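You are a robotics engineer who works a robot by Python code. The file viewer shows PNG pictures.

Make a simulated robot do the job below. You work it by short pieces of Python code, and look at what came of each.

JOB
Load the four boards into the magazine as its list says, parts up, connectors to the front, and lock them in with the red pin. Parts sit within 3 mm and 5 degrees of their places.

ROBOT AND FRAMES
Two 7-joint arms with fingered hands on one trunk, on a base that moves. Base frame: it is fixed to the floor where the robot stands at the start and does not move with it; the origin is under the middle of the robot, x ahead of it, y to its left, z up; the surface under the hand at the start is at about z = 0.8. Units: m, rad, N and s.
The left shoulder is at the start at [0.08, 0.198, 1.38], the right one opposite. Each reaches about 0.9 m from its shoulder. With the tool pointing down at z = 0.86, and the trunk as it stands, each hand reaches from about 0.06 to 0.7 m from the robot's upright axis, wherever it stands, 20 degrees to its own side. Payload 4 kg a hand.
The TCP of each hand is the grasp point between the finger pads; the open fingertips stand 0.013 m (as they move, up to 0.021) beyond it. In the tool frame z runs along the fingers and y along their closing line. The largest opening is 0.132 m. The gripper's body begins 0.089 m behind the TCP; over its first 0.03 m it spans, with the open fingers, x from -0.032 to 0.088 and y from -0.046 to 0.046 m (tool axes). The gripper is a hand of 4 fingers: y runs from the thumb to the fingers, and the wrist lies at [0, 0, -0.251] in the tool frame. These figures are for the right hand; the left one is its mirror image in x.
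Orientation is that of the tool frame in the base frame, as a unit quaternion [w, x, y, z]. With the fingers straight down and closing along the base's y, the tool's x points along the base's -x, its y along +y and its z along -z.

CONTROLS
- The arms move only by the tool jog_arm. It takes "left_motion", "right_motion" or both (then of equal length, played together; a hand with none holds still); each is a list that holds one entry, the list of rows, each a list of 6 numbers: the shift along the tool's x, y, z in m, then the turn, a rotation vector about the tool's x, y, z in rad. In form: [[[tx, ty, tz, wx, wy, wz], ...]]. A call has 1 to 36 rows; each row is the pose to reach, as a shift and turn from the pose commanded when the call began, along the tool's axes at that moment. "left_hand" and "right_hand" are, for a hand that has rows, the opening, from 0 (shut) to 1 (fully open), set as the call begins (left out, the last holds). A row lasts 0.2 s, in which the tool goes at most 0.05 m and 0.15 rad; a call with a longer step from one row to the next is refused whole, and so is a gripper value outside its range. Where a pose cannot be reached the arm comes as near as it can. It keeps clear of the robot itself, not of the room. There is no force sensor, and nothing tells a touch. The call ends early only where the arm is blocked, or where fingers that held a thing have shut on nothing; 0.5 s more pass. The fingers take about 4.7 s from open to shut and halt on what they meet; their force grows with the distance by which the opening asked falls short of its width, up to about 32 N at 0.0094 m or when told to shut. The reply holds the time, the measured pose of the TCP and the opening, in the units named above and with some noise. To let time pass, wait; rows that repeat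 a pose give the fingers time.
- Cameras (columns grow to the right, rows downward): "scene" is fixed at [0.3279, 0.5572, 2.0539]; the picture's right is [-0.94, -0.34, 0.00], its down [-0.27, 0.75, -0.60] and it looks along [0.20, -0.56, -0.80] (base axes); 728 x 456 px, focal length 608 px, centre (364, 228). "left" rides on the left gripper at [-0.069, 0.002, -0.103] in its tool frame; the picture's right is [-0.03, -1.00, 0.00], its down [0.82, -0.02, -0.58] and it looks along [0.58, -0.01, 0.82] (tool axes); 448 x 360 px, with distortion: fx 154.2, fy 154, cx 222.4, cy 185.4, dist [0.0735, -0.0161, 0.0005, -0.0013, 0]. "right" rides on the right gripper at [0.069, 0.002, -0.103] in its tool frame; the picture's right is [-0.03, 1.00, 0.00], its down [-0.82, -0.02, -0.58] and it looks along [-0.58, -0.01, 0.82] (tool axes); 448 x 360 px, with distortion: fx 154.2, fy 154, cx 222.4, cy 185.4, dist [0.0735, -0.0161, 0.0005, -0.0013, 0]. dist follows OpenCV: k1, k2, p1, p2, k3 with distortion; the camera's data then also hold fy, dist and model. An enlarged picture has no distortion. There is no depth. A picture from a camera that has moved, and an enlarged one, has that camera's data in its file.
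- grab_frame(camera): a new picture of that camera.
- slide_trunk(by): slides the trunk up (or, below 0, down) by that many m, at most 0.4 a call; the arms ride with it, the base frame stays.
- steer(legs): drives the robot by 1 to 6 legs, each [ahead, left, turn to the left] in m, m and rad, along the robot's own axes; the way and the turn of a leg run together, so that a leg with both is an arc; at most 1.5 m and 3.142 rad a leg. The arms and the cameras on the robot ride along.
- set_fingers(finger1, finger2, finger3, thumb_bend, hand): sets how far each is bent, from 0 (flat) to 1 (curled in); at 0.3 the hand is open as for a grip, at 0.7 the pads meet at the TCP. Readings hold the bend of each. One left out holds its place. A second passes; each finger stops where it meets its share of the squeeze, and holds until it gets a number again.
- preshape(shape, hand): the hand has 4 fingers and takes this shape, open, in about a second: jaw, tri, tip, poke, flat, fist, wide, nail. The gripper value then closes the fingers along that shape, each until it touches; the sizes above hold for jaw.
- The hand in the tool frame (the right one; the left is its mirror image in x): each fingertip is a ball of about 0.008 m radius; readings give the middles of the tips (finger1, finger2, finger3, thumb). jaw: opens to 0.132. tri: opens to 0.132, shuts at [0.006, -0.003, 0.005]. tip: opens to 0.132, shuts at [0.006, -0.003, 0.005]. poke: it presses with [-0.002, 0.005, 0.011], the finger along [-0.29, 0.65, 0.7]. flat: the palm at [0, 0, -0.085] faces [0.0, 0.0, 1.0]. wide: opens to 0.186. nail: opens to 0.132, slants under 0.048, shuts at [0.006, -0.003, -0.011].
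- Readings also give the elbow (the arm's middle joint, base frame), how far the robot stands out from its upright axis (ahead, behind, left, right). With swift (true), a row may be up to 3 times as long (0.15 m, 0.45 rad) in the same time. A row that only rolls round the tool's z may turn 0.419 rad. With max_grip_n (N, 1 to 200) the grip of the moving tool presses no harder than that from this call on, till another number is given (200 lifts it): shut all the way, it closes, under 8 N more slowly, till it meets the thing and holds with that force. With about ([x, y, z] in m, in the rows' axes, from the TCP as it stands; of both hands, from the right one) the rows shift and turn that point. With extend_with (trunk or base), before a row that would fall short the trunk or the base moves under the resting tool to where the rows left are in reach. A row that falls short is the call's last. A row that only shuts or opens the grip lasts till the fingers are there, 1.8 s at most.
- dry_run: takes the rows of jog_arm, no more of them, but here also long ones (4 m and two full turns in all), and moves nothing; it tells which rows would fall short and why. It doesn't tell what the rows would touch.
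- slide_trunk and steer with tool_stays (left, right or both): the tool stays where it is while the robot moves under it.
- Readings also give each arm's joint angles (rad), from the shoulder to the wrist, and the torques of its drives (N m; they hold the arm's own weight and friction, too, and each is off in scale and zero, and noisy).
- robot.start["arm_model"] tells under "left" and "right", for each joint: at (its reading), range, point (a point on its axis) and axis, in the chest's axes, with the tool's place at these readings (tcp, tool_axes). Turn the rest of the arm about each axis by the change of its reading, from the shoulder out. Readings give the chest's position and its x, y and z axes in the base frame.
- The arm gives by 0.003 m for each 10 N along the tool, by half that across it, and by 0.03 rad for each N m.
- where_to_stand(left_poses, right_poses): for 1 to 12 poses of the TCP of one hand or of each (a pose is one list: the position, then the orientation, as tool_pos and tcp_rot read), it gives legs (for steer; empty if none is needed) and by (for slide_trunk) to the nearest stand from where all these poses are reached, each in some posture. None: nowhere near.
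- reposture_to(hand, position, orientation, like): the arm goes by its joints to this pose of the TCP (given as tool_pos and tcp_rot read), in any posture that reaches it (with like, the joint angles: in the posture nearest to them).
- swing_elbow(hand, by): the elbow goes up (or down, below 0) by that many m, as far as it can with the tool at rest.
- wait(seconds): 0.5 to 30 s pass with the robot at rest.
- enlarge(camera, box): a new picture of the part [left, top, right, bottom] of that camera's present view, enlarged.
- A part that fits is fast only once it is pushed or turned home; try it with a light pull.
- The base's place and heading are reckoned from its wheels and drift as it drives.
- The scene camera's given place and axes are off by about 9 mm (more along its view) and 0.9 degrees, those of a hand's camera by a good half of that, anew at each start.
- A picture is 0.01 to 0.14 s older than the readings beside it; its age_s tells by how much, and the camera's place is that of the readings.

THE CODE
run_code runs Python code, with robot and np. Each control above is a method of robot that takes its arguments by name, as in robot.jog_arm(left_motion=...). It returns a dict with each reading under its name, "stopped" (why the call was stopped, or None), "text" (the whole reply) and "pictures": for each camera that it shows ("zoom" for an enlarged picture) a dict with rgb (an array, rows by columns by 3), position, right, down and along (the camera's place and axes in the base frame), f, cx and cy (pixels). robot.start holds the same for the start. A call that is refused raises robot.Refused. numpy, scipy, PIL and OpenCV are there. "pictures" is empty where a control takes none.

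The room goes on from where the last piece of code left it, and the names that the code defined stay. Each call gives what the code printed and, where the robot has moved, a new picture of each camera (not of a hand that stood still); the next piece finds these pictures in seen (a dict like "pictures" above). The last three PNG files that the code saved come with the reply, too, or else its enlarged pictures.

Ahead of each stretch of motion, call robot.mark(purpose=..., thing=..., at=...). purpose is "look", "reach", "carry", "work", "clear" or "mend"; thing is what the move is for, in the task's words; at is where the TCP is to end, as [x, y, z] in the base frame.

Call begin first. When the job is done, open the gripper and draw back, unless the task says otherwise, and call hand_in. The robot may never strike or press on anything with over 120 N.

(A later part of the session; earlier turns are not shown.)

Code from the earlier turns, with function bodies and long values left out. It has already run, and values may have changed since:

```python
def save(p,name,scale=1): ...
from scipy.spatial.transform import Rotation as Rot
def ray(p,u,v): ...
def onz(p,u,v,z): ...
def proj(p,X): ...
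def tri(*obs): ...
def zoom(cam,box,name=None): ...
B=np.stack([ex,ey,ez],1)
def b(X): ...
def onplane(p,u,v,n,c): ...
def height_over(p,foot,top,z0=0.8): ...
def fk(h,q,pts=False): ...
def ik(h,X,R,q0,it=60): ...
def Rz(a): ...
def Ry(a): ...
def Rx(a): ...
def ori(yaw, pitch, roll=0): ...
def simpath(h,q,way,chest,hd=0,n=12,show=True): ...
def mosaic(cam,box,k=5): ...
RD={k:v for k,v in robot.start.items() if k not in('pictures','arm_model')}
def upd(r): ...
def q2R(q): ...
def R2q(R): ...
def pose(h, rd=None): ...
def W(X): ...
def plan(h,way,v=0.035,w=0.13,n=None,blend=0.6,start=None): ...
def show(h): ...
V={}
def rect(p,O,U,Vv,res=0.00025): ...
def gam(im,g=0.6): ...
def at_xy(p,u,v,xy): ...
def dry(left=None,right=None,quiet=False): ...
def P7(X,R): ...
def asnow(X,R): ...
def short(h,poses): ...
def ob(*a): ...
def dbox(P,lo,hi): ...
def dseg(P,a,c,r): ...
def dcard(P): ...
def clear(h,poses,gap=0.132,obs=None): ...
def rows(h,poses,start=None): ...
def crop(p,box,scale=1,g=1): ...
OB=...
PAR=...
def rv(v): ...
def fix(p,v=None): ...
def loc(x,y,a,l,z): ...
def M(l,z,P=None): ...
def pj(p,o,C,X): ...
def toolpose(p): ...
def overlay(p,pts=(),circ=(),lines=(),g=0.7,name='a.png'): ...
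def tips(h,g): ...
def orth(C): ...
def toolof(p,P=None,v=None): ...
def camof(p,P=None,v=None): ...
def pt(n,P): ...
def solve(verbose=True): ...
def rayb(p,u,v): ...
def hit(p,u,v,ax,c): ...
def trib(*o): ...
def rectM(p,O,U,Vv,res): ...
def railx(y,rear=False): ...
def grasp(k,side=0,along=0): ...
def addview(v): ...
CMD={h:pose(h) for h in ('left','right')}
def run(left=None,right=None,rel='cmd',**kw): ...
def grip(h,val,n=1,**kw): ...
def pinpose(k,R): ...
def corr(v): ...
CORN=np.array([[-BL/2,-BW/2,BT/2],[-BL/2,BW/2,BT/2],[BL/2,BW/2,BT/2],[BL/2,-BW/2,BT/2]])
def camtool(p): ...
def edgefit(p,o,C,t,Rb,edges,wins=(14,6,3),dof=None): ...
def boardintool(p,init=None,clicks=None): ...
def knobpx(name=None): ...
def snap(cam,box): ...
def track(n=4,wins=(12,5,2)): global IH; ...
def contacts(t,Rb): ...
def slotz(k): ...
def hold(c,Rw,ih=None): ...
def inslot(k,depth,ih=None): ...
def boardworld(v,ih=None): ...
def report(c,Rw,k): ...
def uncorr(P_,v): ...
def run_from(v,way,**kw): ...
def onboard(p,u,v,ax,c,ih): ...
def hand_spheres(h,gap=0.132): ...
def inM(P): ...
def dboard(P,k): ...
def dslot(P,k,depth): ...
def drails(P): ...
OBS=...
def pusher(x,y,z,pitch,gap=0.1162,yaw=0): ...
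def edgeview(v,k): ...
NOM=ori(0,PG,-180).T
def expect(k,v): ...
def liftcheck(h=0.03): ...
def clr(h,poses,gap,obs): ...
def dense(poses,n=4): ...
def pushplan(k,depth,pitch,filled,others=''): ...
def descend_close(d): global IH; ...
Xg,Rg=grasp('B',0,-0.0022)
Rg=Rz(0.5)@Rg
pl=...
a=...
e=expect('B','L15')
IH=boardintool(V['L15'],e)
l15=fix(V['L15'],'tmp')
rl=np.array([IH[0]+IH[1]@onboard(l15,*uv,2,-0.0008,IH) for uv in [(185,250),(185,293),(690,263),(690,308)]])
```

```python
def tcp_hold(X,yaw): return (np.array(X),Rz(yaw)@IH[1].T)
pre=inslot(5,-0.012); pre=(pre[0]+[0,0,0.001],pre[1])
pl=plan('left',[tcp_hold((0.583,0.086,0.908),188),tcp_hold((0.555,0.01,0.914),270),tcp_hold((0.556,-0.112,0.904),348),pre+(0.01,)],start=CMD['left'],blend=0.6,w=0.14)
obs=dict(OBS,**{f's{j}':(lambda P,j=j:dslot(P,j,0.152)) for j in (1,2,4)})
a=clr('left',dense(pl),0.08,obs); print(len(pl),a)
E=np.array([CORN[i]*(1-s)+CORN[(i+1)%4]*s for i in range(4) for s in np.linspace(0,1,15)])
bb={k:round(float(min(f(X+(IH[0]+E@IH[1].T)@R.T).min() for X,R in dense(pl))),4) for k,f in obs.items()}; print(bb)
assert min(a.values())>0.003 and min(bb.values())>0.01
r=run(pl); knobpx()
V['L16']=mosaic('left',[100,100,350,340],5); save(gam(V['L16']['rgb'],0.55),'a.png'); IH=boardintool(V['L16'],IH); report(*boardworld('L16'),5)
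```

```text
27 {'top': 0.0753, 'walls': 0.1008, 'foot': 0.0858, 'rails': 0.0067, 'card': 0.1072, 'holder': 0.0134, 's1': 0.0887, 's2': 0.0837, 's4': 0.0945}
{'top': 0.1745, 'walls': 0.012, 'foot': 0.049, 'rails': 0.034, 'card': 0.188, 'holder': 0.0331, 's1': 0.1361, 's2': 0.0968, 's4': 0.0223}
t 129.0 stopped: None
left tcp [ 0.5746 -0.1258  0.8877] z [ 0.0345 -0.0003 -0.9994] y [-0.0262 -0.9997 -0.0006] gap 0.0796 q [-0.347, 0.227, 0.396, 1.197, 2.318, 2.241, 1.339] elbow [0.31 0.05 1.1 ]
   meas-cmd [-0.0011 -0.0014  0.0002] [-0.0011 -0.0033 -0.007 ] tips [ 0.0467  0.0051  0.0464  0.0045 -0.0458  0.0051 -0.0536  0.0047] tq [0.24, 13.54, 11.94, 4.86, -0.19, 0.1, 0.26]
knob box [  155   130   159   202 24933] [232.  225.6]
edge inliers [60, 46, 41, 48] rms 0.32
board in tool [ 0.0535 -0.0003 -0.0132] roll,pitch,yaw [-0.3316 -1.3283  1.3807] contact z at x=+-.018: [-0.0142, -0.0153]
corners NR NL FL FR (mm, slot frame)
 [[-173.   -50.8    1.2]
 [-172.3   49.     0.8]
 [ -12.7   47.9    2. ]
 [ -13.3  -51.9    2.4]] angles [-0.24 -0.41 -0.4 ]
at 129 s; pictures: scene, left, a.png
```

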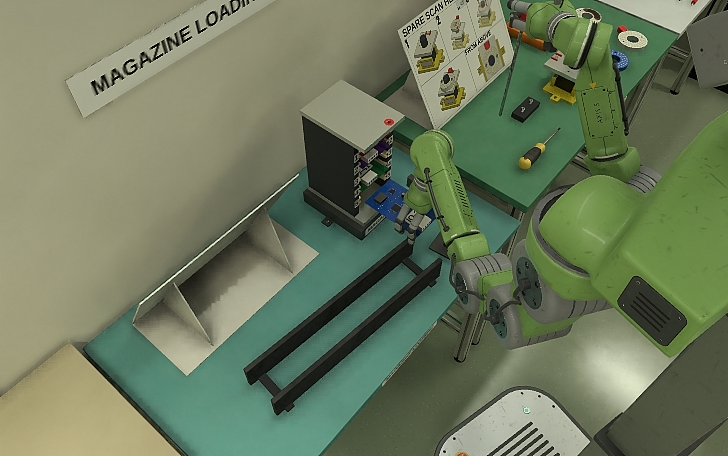

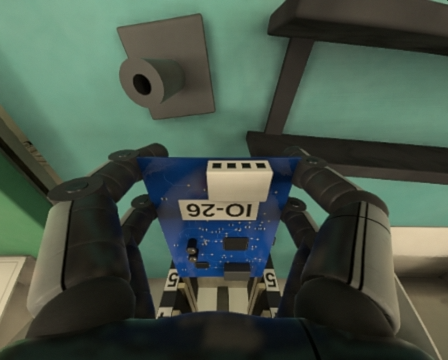

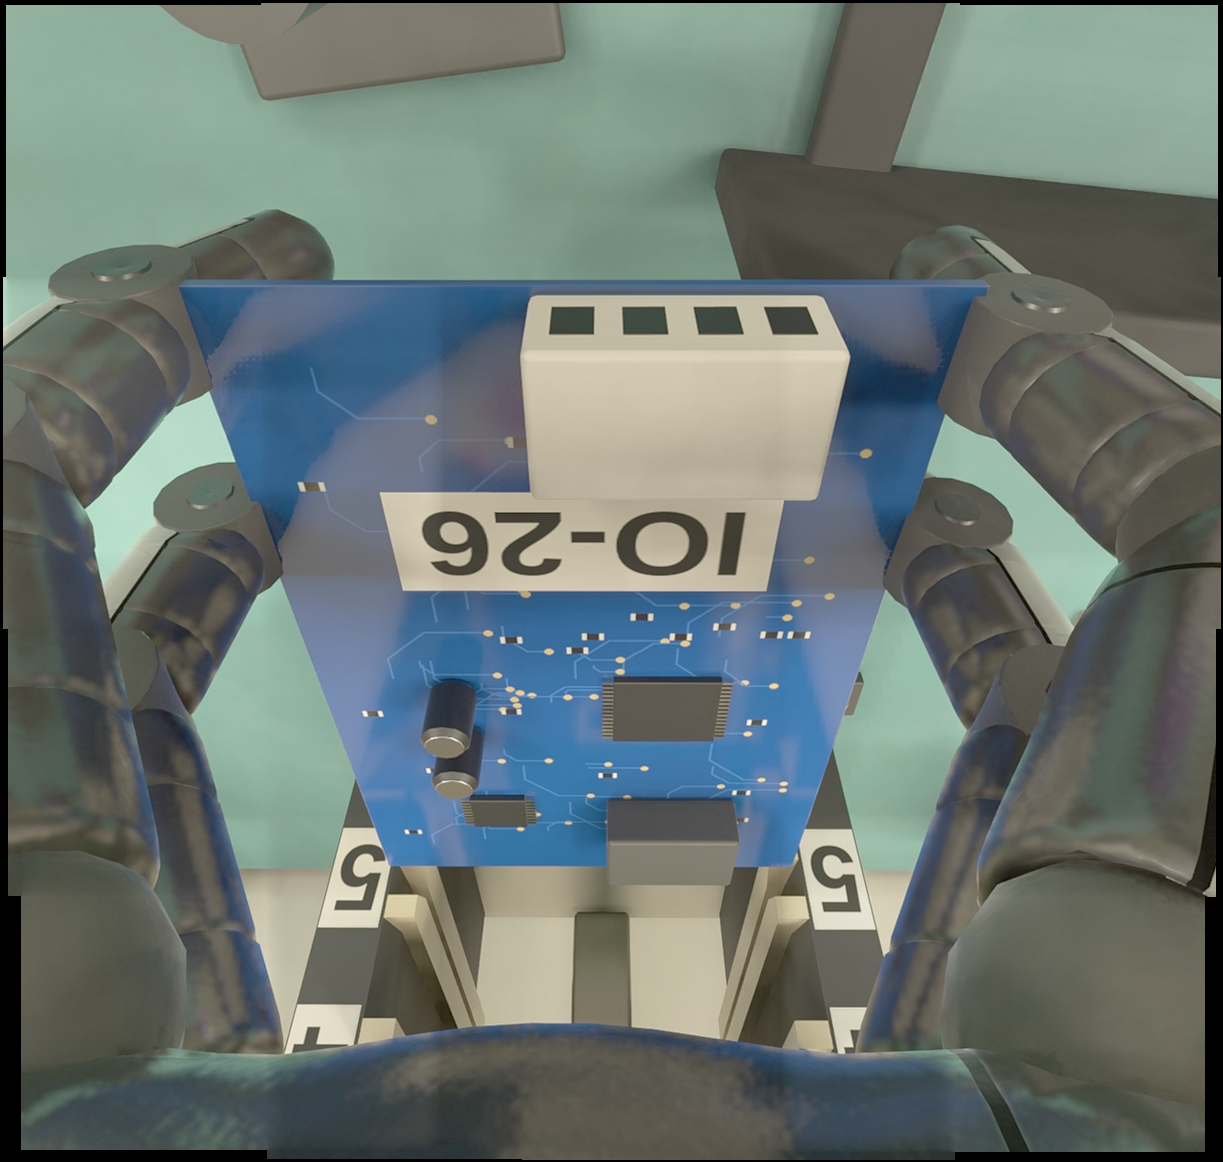

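```python
OB['L16']=dict(R5_OB=(343,828),R5_IT=(379,928),R5_OT=(318,928),L5_OB=(851,829),L5_OT=(876,930),L5_IT=(814,930),R4_IB=(362,1005),R4_OB=(297,1005),L4_IB=(830,1007)); addview('L16'); solve(False)
print(np.array([PAR[f'L16_{i}'] for i in range(6)])); IH=boardintool(V['L16'],IH); report(*boardworld('L16'),5)
a=clr('left',[inslot(5,d) for d in np.linspace(-0.01,0.054,20)],0.08,obs); print(a)
assert np.abs(corr('L16')).max()<0.002 and min(a.values())>0.003
r=run_from('L16',[inslot(5,-0.004)+(0.008,),inslot(5,0.015)+(0.008,),inslot(5,0.054)+(0.012,)])
save(gam(zoom('left',[100,110,350,310])['rgb'],0.6),'a.png',2); save(gam(zoom('scene',[320,115,470,245])['rgb'],0.6),'b.png',1.6)
```

```text
cost 283.08631632362835
[-0.0003  0.0005 -0.      0.0004 -0.      0.0006]
edge inliers [60, 46, 41, 48] rms 0.32
board in tool [ 0.0534 -0.0003 -0.0132] roll,pitch,yaw [-0.3217 -1.3279  1.3884] contact z at x=+-.018: [-0.0142, -0.0152]
corners NR NL FL FR (mm, slot frame)
 [[-173.3  -50.3    1.2]
 [-172.7   49.5    0.8]
 [ -13.    48.5    1.9]
 [ -13.6  -51.3    2.3]] angles [-0.21 -0.41 -0.35]
{'top': 0.0091, 'walls': 0.0464, 'foot': 0.0288, 'rails': 0.0042, 'card': 0.1765, 'holder': 0.0257, 's1': 0.031, 's2': 0.0179, 's4': 0.0409}
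t 131.0 stopped: None
left tcp [ 0.642  -0.1242  0.8869] z [ 0.0289  0.009  -0.9995] y [-0.0178 -0.9998 -0.0095] gap 0.0796 q [-0.274, 0.499, 0.257, 0.951, 2.417, 2.075, 1.375] elbow [0.37 0.03 1.14]
   meas-cmd [-0.0009 -0.0008  0.0005] [ 0.0043 -0.0049 -0.0048] tips [ 0.0467  0.0051  0.0464  0.0045 -0.0458  0.0051 -0.0536  0.0047] tq [0.82, 16.34, 12.49, 5.73, -0.11, 0.05, 0.08]
at 131 s; pictures: scene, left, a.png, b.png
```

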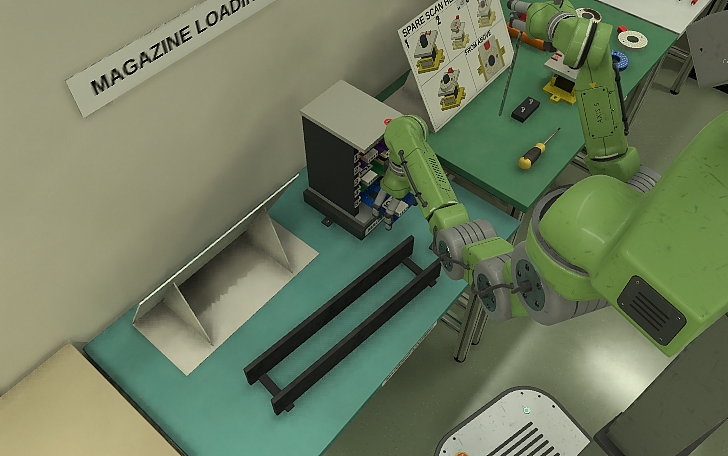

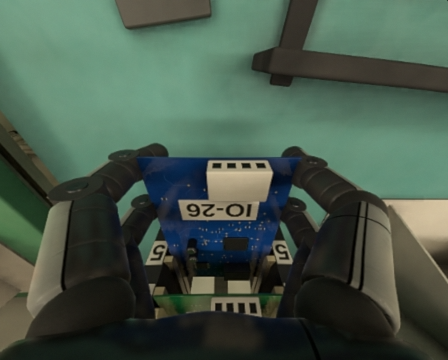

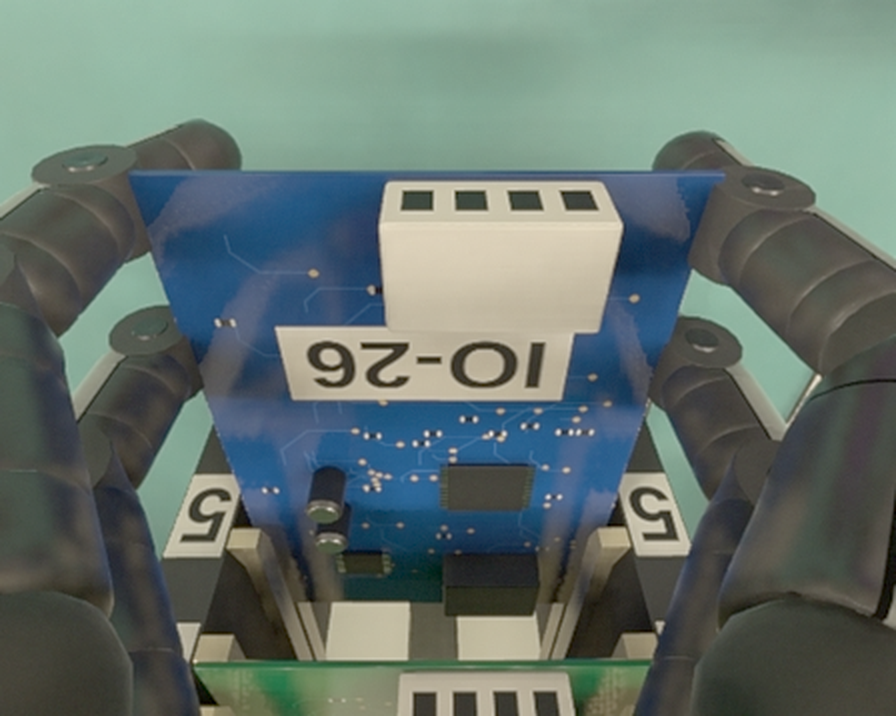

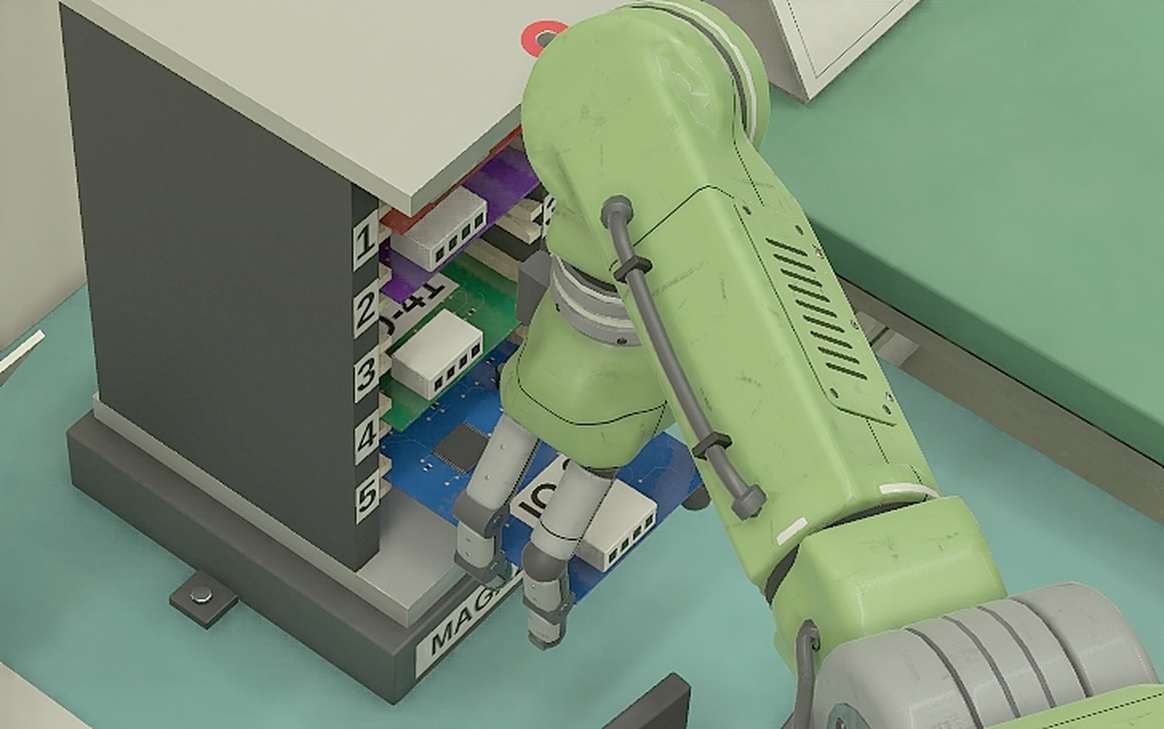

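```python
pl=pushplan(5,0.054,25,[1,2,4])
robot.mark(purpose='clear',thing='blue board IO-26',at=W(CMD['left'][0]))
r=grip('left',0.88,n=1); assert RD['left_finger_gap']>0.112
save(gam(zoom('scene',[335,160,445,245])['rgb'],0.6),'a.png',1.0)
robot.mark(purpose='work',thing='blue board IO-26',at=W(pl[-1][0]))
r=run(pl)
V['S17']=mosaic('scene',[320,125,440,235],6); save(np.vstack([edgeview('S17',k) for k in (1,2,4,5)]),'c.png'); knobpx()
V['R17']=mosaic('right',[185,170,260,280],6); V['S18']=mosaic('scene',[460,0,580,130],6)
a_,b_=V['R17']['rgb'],V['S18']['rgb']; im=np.zeros((max(len(a_),len(b_)),a_.shape[1]+b_.shape[1],3),np.uint8); im[:len(a_),:a_.shape[1]]=a_; im[:len(b_),a_.shape[1]:]=b_; save(gam(im,0.7),'b.png',1.5); print(a_.shape,b_.shape)
```

```text
21 {'top': 0.0415, 'walls': 0.0264, 'foot': 0.0315, 'rails': 0.0068, 'card': 0.1297, 'holder': 0.0265, 's1': 0.0348, 's2': 0.0255, 's4': 0.008, 'own': 0.0057}
t 132.6 stopped: None
left tcp [ 0.6421 -0.1242  0.887 ] z [ 0.0217  0.0037 -0.9998] y [-0.016  -0.9999 -0.0041] gap 0.1165 q [-0.271, 0.504, 0.253, 0.944, 2.424, 2.077, 1.372] elbow [0.37 0.03 1.13]
   meas-cmd [-0.0008 -0.0007  0.0006] [-0.001   0.0023 -0.0028] tips [ 0.0662  0.0046  0.0657  0.0047 -0.0673  0.0053 -0.0664  0.0041] tq [0.7, 16.49, 12.09, 5.01, -0.06, 0.08, 0.08]
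t 137.1 stopped: None
left tcp [ 0.6868 -0.0548  0.9046] z [ 0.4207  0.0002 -0.9072] y [-0.0001 -1.     -0.0003] gap 0.1165 q [-0.195, 0.183, 0.328, 1.333, 2.419, 1.745, 1.466] elbow [0.3  0.08 1.09]
   meas-cmd [-0.0013 -0.0018  0.0003] [ 0.0003  0.0021 -0.0054] tips [ 0.0662  0.0046  0.0657  0.0047 -0.0673  0.0053 -0.0664  0.0041] tq [1.42, 15.01, 11.53, 5.61, -0.46, -0.83, 0.24]
knob box [  155   130   159   201 24846] [232.  225.3]
(650, 451, 3) (780, 728, 3)
at 137 s; pictures: scene, left, a.png, c.png, b.png
```

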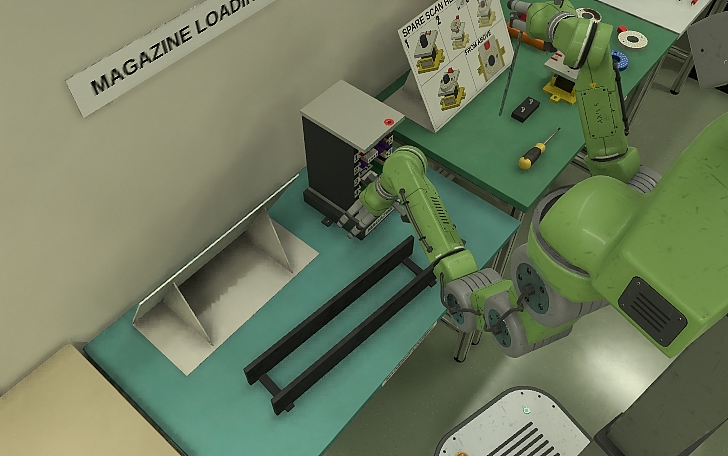

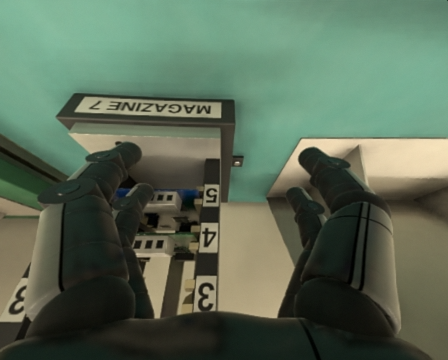

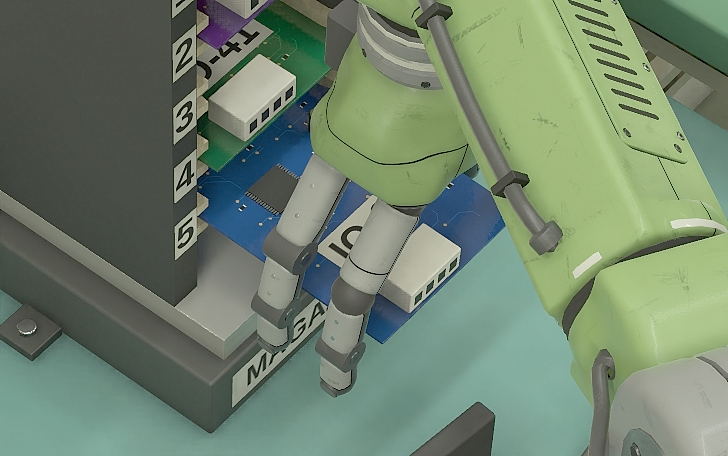

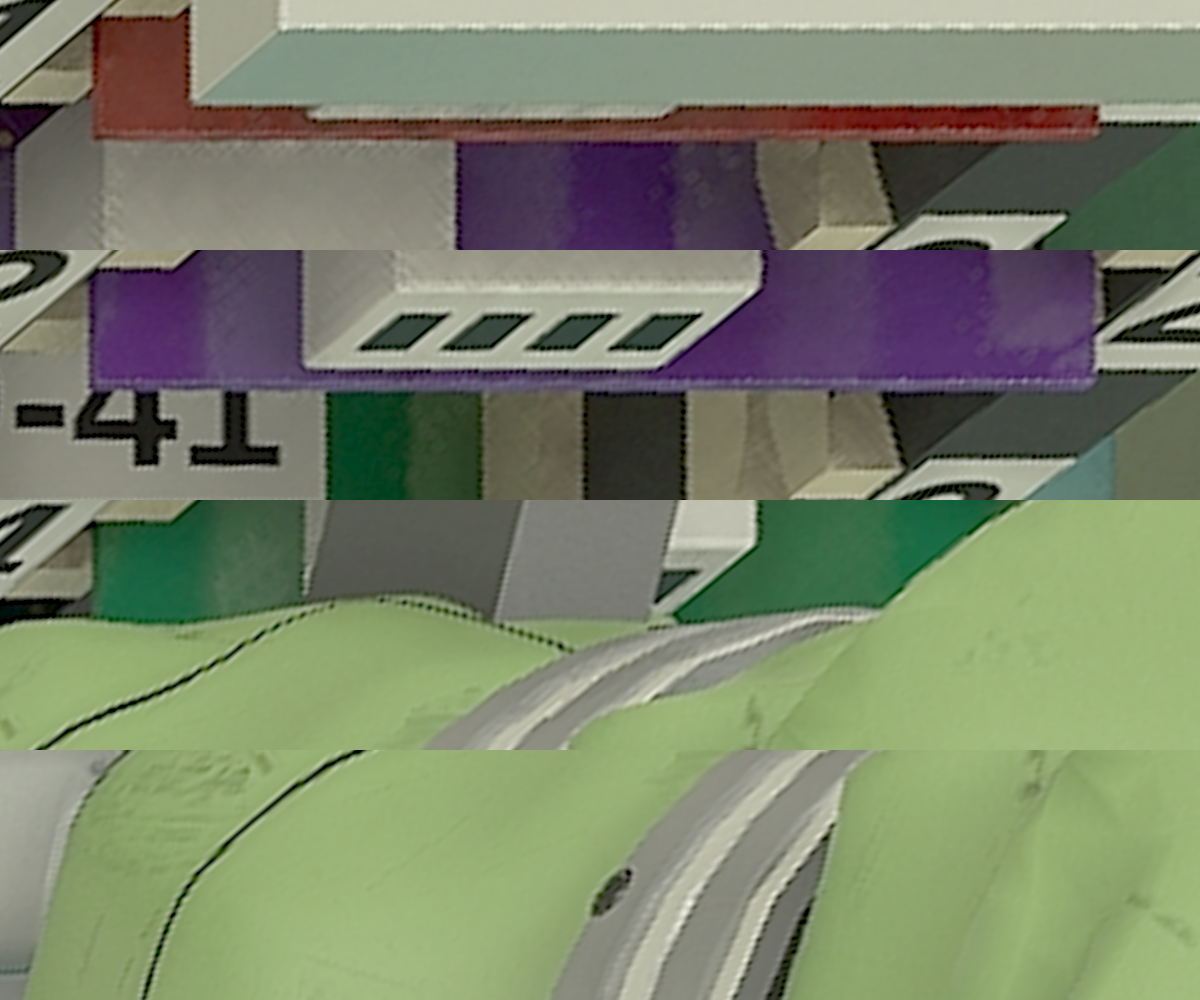

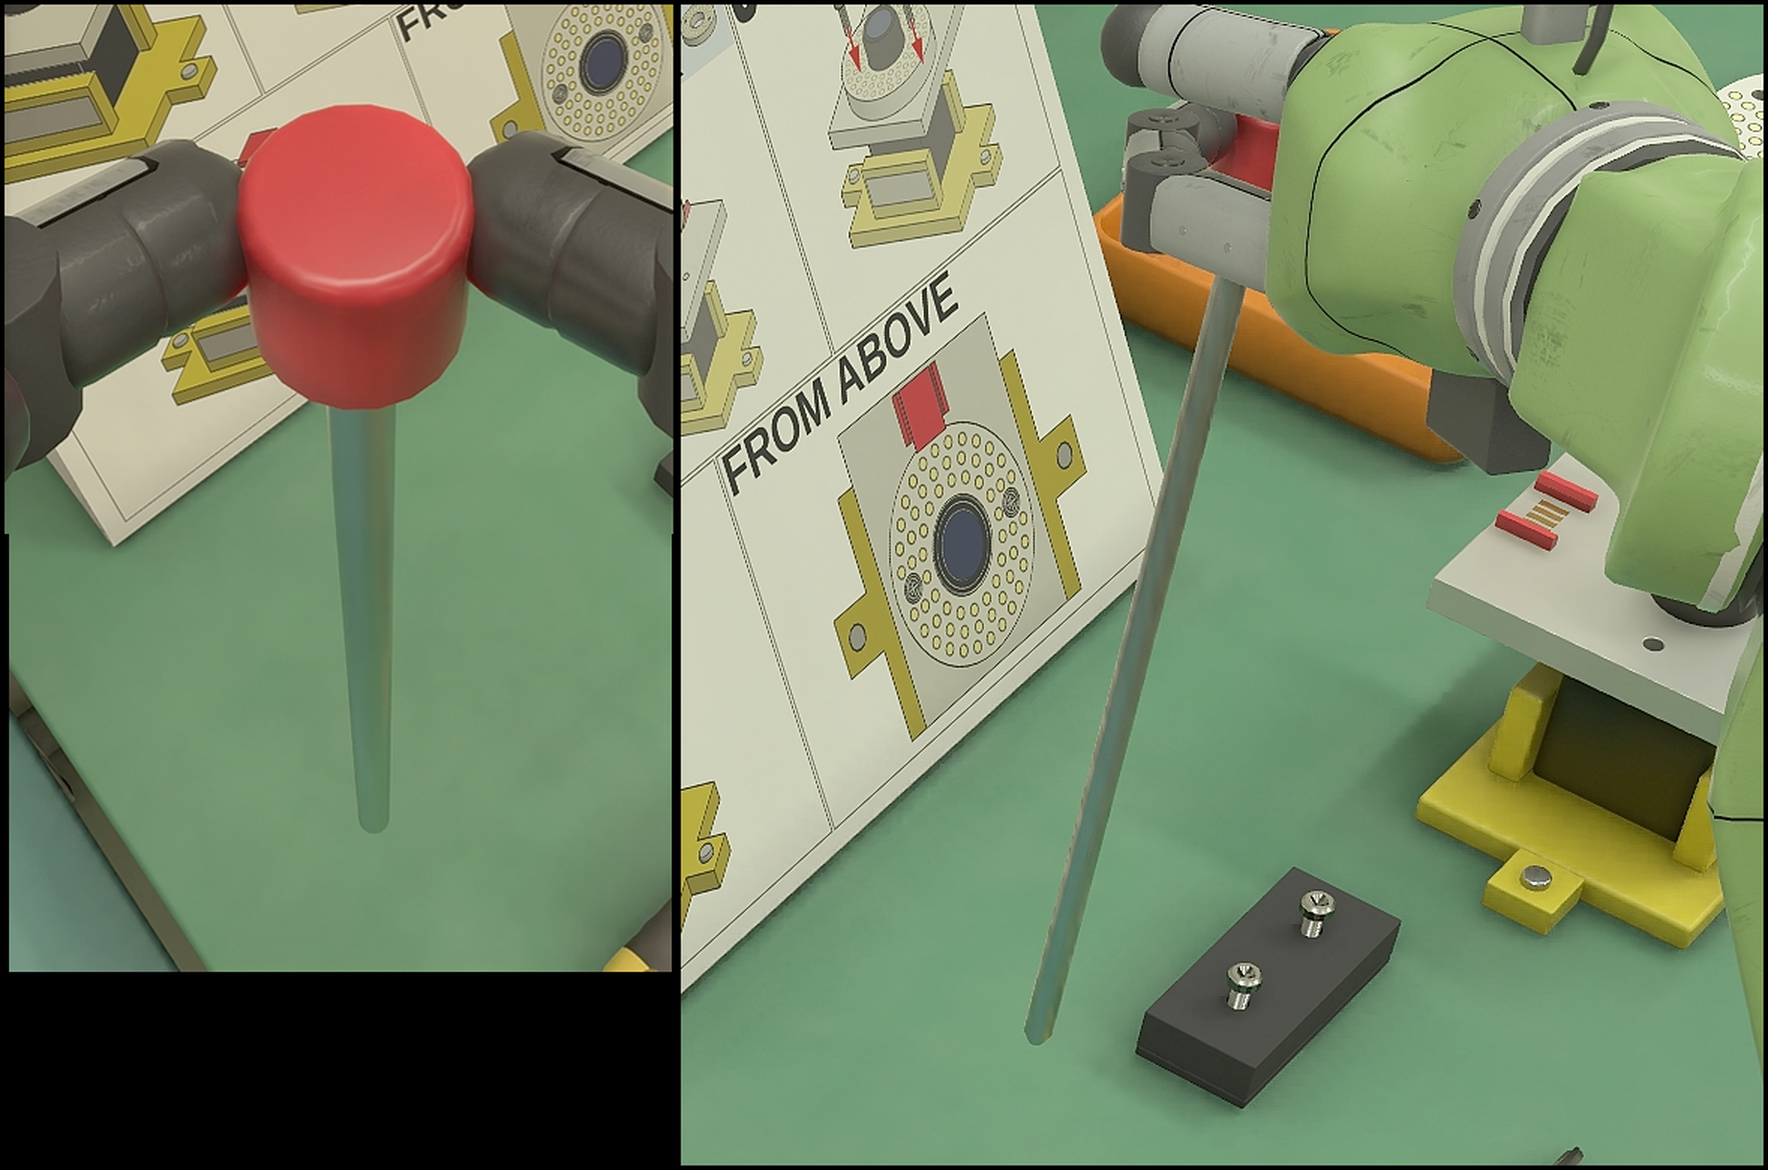

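```python
def pinfit(vr,tip_r,knob_r,vs,tip_s,up_s):
    pr_,ps=fix(vr),fix(vs); tip,e=trib((pr_,*tip_r),(ps,*tip_s))
    o,d1=rayb(ps,*tip_s); d2=rayb(ps,*up_s)[1]; n=np.cross(d1,d2); n/=np.linalg.norm(n)
    o2,dk=rayb(pr_,*knob_r); k=o2+dk*((o-o2)@n)/(dk@n)
    X,R=toolof(V[vr],None,vr); print('tip',tip,e,'knob',k,'len',np.linalg.norm(k-tip),'in tool',R.T@(tip-X),R.T@(k-X)); return R.T@(tip-X),R.T@(k-X)
TIP,KN=pinfit('R17',(373/1.5,818/1.5),(356/1.5,254/1.5),'S18',(1037/1.5-451,1033/1.5),(1229/1.5-451,282/1.5))
rt=fix(V['R17'],'tmp'); o,d=rayb(rt,356/1.5,254/1.5); o0,d0=rayb(fix(V['R4'],'tmp'),555.5,836)
L0_=np.linalg.norm(np.array([-0.0174,-0.0012,0.0042])-o0); w0=(623-486)/V['R4']['f']; w1=(474-238)/1.5/V['R17']['f']; print('knob by size',o+d*L0_*w0/w1)
save(gam(zoom('left',[140,170,230,270])['rgb'],0.55),'a.png',2)
```

```text
tip [ 0.5698 -0.4206  1.03  ] [0.0003, 0.0003] knob [ 0.5667 -0.4197  1.3053] len 0.27533523338541355 in tool [-0.2848  0.0002  0.0919] [-0.0233 -0.0003  0.0056]
knob by size [-0.0239 -0.0003  0.0063]
at 137 s; pictures: a.png
```

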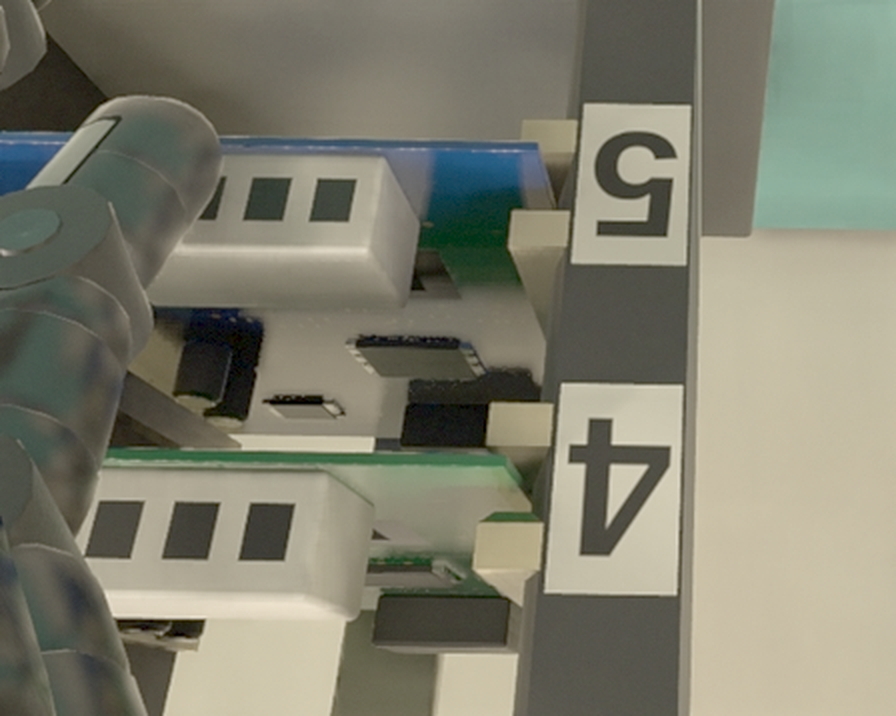

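```python
def pinat(tipxyz,yaw=-18):
    R=ori(yaw,72,-180); a=R@(KN-TIP); a/=np.linalg.norm(a); v=np.cross(a,[0,0,1]); R=rv(v/np.linalg.norm(v)*np.arcsin(np.linalg.norm(v)))@R
    return (np.array(tipxyz)-R@TIP,R)
def HOLE(z): return M((PAR['hx'],PAR['hy']),z)
pr=plan('right',[pinat((0.62,-0.31,1.135),-29)+(0.025,),pinat(HOLE(1.14)+[-0.005,-0.01,0],-19)+(0.025,),pinat(HOLE(PAR['zt']+0.017))+(0.01,)],start=CMD['right'],blend=0.8)
pl=plan('left',[pusher(-0.07,0.01,slotz(5)+0.012,27)+(0.025,),((0.52,0.17,1.03),ori(-40,48,-180),0.03)],start=CMD['left'],blend=0.7)
N=max(len(pl),len(pr)); pl+=[pl[-1]]*(N-len(pl)); pr+=[pr[-1]]*(N-len(pr))
a=clr('left',dense(pl),0.116,obs); print(a,min(OBS['top']((X+R@TIP)[None])[0] for X,R in dense(pr))); assert min(a.values())>0.005
robot.mark(purpose='carry',thing='red pin',at=W(pinat(HOLE(0.846))[0]))
r=run(pl,pr); knobpx()
V['R19']=mosaic('right',[170,170,275,295],6); V['S19']=mosaic('scene',[345,0,465,235],6); V['L19']=mosaic('left',[170,90,290,310],6)
save(gam(V['R19']['rgb'],0.7),'a.png',1.5); save(gam(V['S19']['rgb'],0.7),'b.png'); save(gam(V['L19']['rgb'],0.7),'c.png')
```

```text
{'top': 0.0425, 'walls': 0.0294, 'foot': 0.0325, 'rails': 0.037, 'card': 0.1319, 'holder': 0.1014, 's1': 0.0371, 's2': 0.028, 's4': 0.0104} 0.017163931426770418
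Traceback (most recent call last):
  File "code71", line 10, in <module>
    r=run(pl,pr); knobpx()
  File "code34", line 8, in run
    if 'fall short' in t: raise RuntimeError(t)
                          ^^^^^^^^^^^^^^^^^^^^^
RuntimeError: left hand would fall short: row 10, 11, 12, 13, 14, 15, 16, 17, 18 (row 10: joint 5 at its end (1 is at the shoulder); short by 0.015 m and 0.052 rad; another posture of the arm reaches the last pose; with extend_with the robot looks for a place from which the rows are in reach)
left fingertips at the last pose, as now bent (base frame): [[0.485, -0.047, 1.014], [0.497, -0.068, 1.041], [0.613, -0.003, 1.041], [0.6, 0.017, 1.014]]
right fingertips at the last pose, as now bent (base frame): [[0.594, -0.424, 1.444], [0.595, -0.405, 1.41], [0.615, -0.38, 1.41], [0.632, -0.376, 1.445]]
at 137 s; pictures: scene
```

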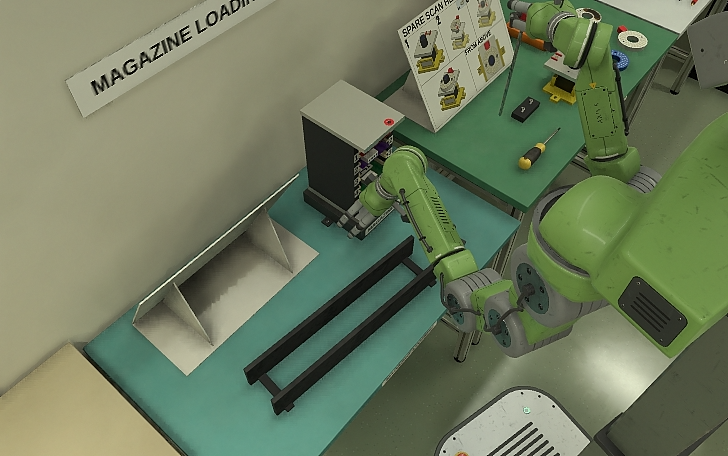

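```python
pl=plan('left',[pusher(-0.07,0.01,slotz(5)+0.012,25)+(0.025,),((0.53,0.22,0.99),ori(0,25,-180),0.03)],start=CMD['left'],blend=0.7)
N=max(len(pl),len(pr)); pl+=[pl[-1]]*(N-len(pl)); pr+=[pr[-1]]*(N-len(pr))
a=clr('left',dense(pl),0.116,obs); assert min(a.values())>0.005
r=run(pl,pr); knobpx()
V['R19']=mosaic('right',[170,170,275,295],6); V['S19']=mosaic('scene',[345,0,465,235],6)
save(gam(V['R19']['rgb'],0.7),'a.png',1.5); save(gam(V['S19']['rgb'],0.7),'b.png'); save(np.vstack([edgeview('S19',k) for k in (1,2,4,5)]),'c.png')
```

```text
t 141.6 stopped: None
left tcp [0.53   0.2208 0.9901] z [ 0.4208  0.0011 -0.9071] y [ 0.0037 -1.      0.0005] gap 0.1165 q [0.564, -0.494, 0.684, 1.99, 2.496, 2.197, 0.541] elbow [0.16 0.14 1.08]
   meas-cmd [-0.      0.0008  0.0001] [-0.0005  0.002   0.0037] tips [ 0.0662  0.0046  0.0657  0.0047 -0.0673  0.0053 -0.0664  0.0041] tq [0.78, 4.93, 9.22, 4.8, 0.04, -0.14, 0.16]
right tcp [ 0.7047 -0.1576  1.4286] z [ 0.9048 -0.2914 -0.3106] y [-0.308  -0.9514 -0.0045] gap 0.0464 q [-0.628, 0.4, 1.232, 0.934, 1.962, 1.716, -1.731] elbow [ 0.29 -0.16  1.27]
   meas-cmd [-0.0019 -0.0015  0.0012] [ 0.0016 -0.0033  0.0011] tips [ 0.031   0.0048  0.0153  0.0053 -0.0153  0.0049 -0.0314  0.0051] tq [0.15, 15.42, 12.58, 4.69, -0.46, -1.32, 0.11]
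knob box [  155   130   159   202 24548] [233.9 225.5]
at 142 s; pictures: scene, right, left, a.png, b.png, c.png
```

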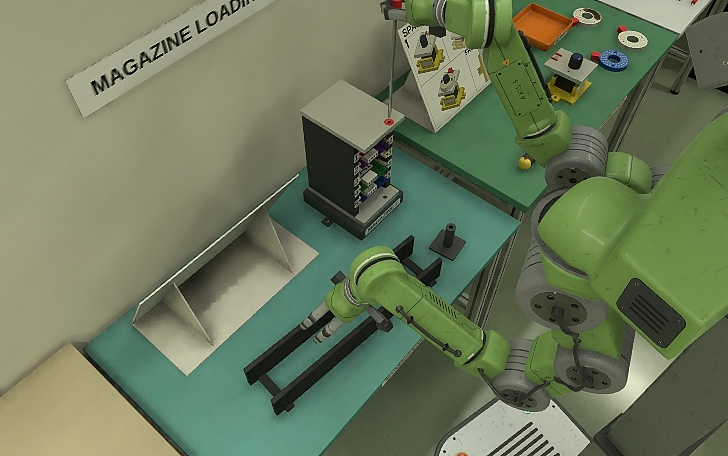

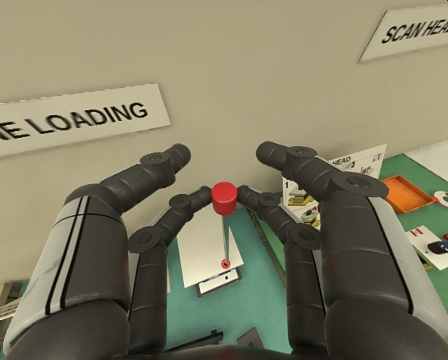

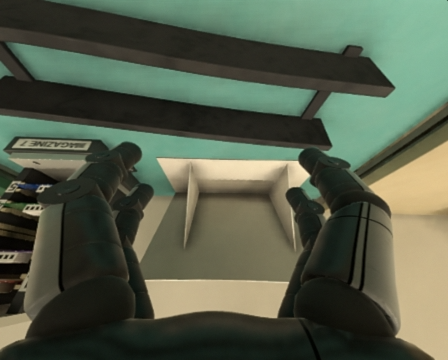

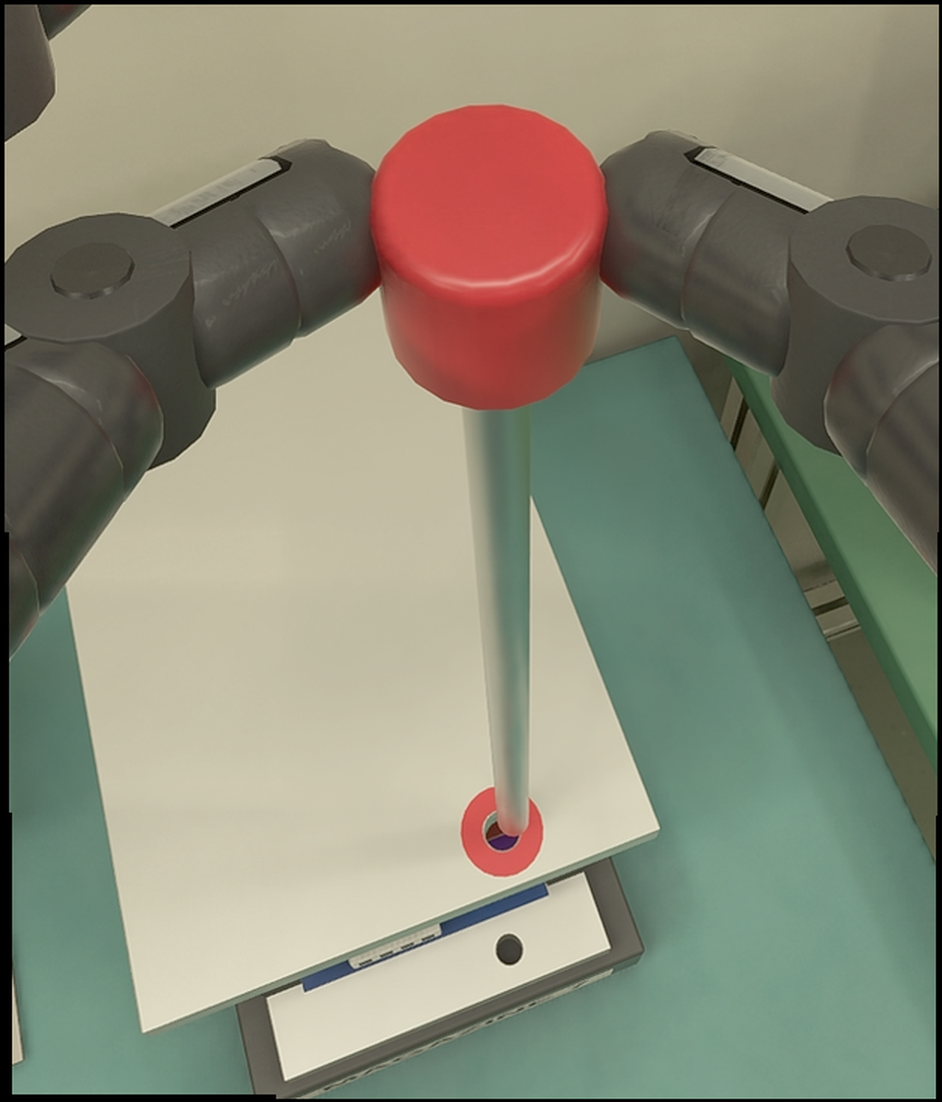

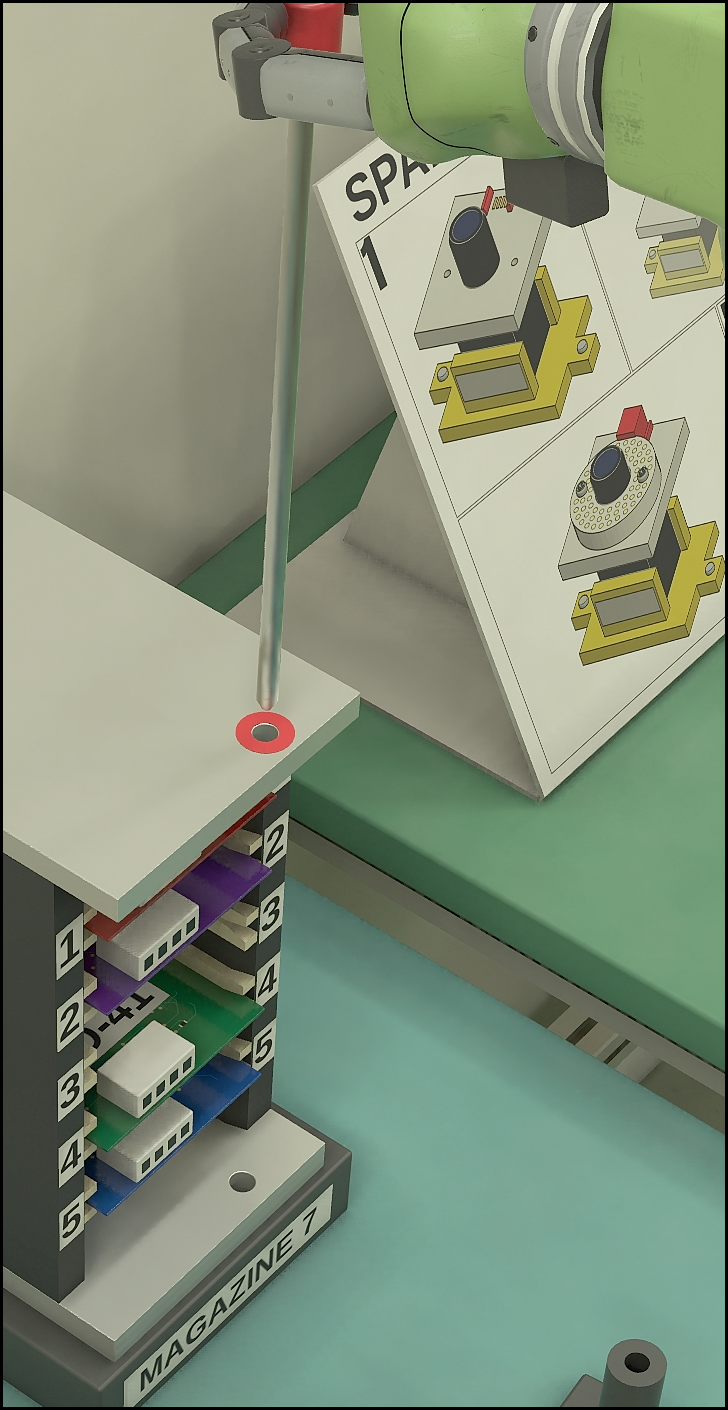

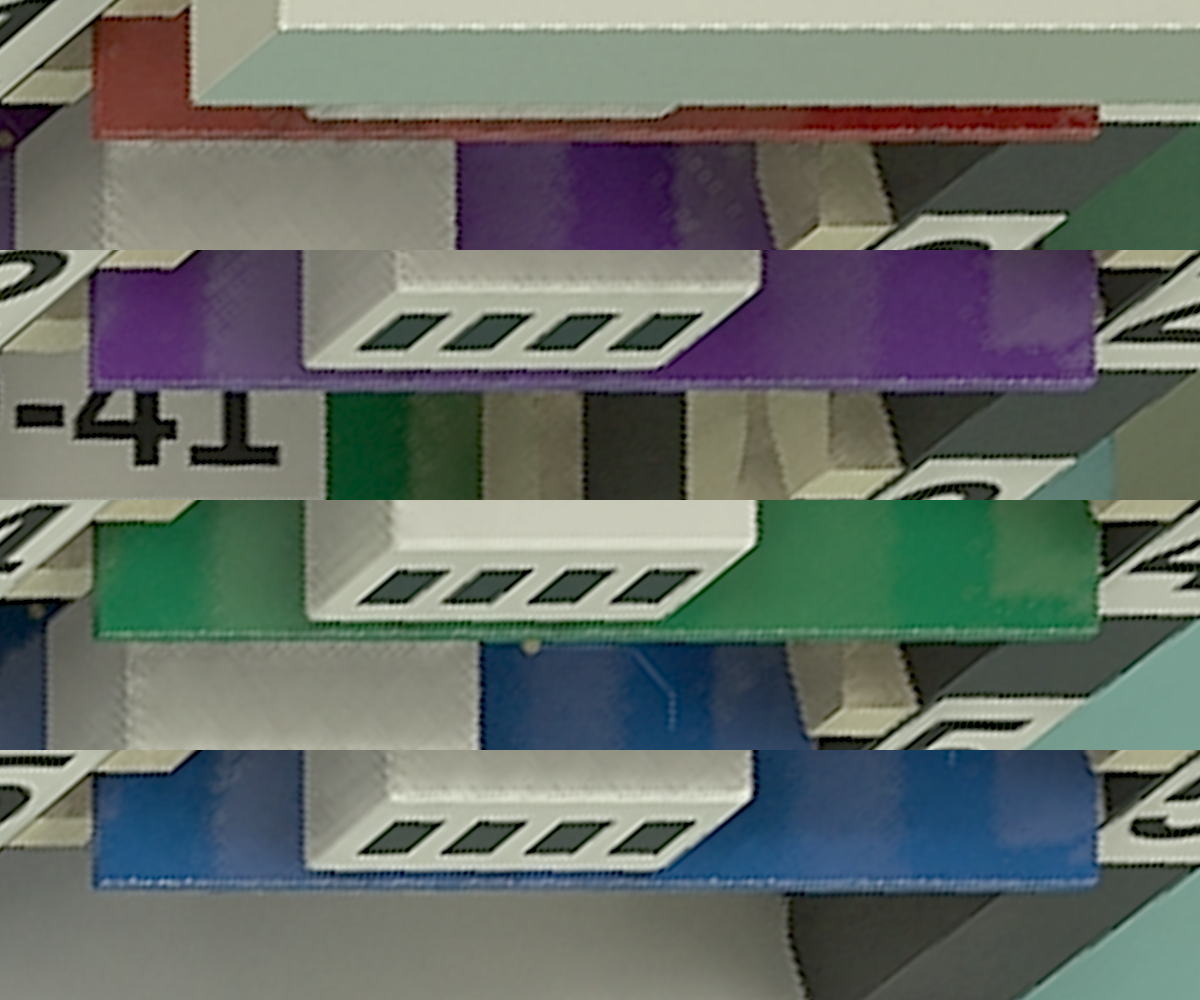

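```python
k_=lambda u,v,s=1.5:((u+0.5)/s-0.5,(v+0.5)/s-0.5)
OB['R19']=dict(T_H=k_(502,832),T_FL=k_(142,1032),T_FR=k_(659,827),F_H=k_(509.5,949),F_FL=k_(285,1080),F_FR=k_(610,947)); addview('R19')
OB['S19']=dict(T_H=(265,732.5),F_H=(242,1181.5),T_FR=(360,695),T_FL=(118,901),F_FR=(325,1142)); solve(False); print(np.array([PAR[f'R19_{i}'] for i in range(6)]))
for v in ('R19','S19'): print(v,proj(fix(v),B@HOLE(PAR['zt']))-OB[v]['T_H'],proj(fix(v),B@HOLE(PAR['zb']))-OB[v]['F_H'])
c1=crop(V['R19'],(295,505,375,595),8,0.7); c2=crop(V['S19'],(225,670,305,760),8,0.7); save(np.hstack([c1['rgb'],c2['rgb']]),'a.png')
TIP,KN=pinfit('R19',k_(513,820),k_(490,254),'S19',(267,700),(299,128)); print(HOLE(PAR['zt']))
```

```text
cost 290.8515067627522
[-0.0001 -0.0002 -0.      0.      0.0004 -0.0004]
R19 [[-0.1049 -1.499 ]] [[-0.1972 -0.4795]]
S19 [[-0.4213  1.6024]] [[-0.08    0.0237]]
tip [ 0.7045 -0.1572  1.1263] [0.0012, 0.0012] knob [ 0.7051 -0.1576  1.4012] len 0.27492946145792985 in tool [-0.2874  0.0008  0.0939] [-0.0259 -0.0002  0.0088]
[ 0.7048 -0.1551  1.1112]
at 142 s; pictures: a.png
```

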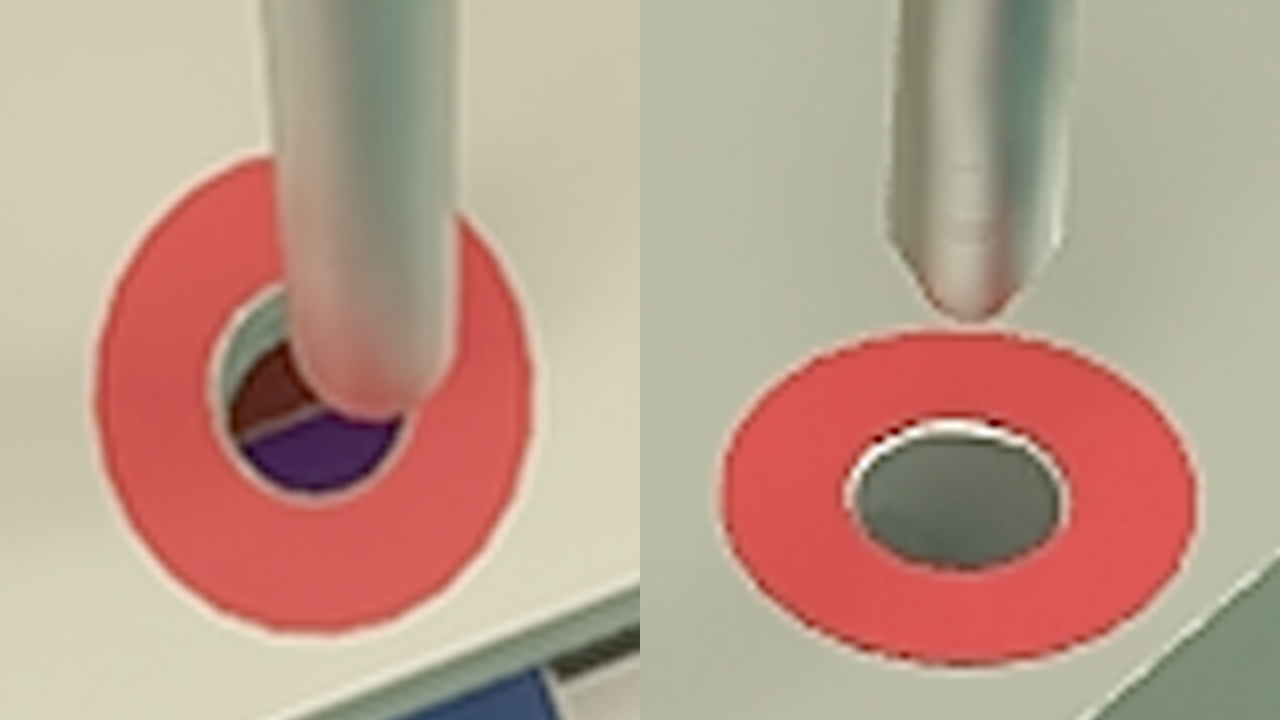

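```python
f1,f2=fix(c1,'R19'),fix(c2)
h_,e1=trib((f1,314,393),(f2,319,497)); s_,e2=trib((f1,372,320),(f2,336,225)); print(h_,e1,s_,e2,'offset',s_-h_)
X,R=toolof(V['R19'],None,'R19'); sh=HOLE(PAR['zt'])+s_-h_; sh[:2]=(sh[:2]+s_[:2])/2
KN=np.array([-0.0236,-0.0003,0.006]); kn=X+R@KN; print('shoulder',sh,'knob',kn,'lean',(kn-sh)/np.linalg.norm(kn-sh),np.linalg.norm(kn-sh))
o,d=rayb(f2,330,300); t=((s_-o)[:2]@d[:2])/(d[:2]@d[:2]); print('point',o+t*d)
print('rod top in scene: predicted',proj(fix('S19'),np.array([B@(sh+(kn-sh)*s) for s in (0.84,0.86,0.88)])))
```

```text
[ 0.7043 -0.1548  1.1126] [0.0001, 0.0001] [ 0.7048 -0.1573  1.127 ] [0.0011, 0.0011] offset [ 0.0006 -0.0026  0.0143]
shoulder [ 0.7051 -0.1575  1.1255] knob [ 0.7032 -0.157   1.4043] lean [-0.0068  0.0019  1.    ] 0.2787918180074183
point [ 0.7058 -0.1566  1.1226]
rod top in scene: predicted [[301.3473 146.6419]
 [302.2327 131.2027]
 [303.1252 115.6415]]
at 142 s; pictures: none, as the robot has not moved
```

```python
def around(cam,X,half,scale,v=None):
    g=robot.grab_frame(camera=cam)['pictures'][cam]; u,w_=proj(g,B@X)[0]; W_,H_=(728,456) if cam=='scene' else (448,360)
    x0=int(np.clip(u-W_/12,0,W_-W_/6-1)); y0=int(np.clip(w_-H_/12,0,H_-H_/6-1)); p=snap(cam,[x0,y0,x0+int(W_/6),y0+int(H_/6)])
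    u,w_=proj(fix(p,v),B@X)[0]; return fix(crop(p,(int(u)-half,int(w_)-half,int(u)+half,int(w_)+half),scale,0.7),v)
CS=[around('scene',HOLE(1.118),40,6) for i in range(3)]; CR=[around('right',HOLE(1.113),40,6,'R19') for i in range(3)]
save(np.vstack([np.hstack([c['rgb'] for c in CS]),np.hstack([c['rgb'] for c in CR])]),'a.png')
```

```text
at 142 s; pictures: a.png
```

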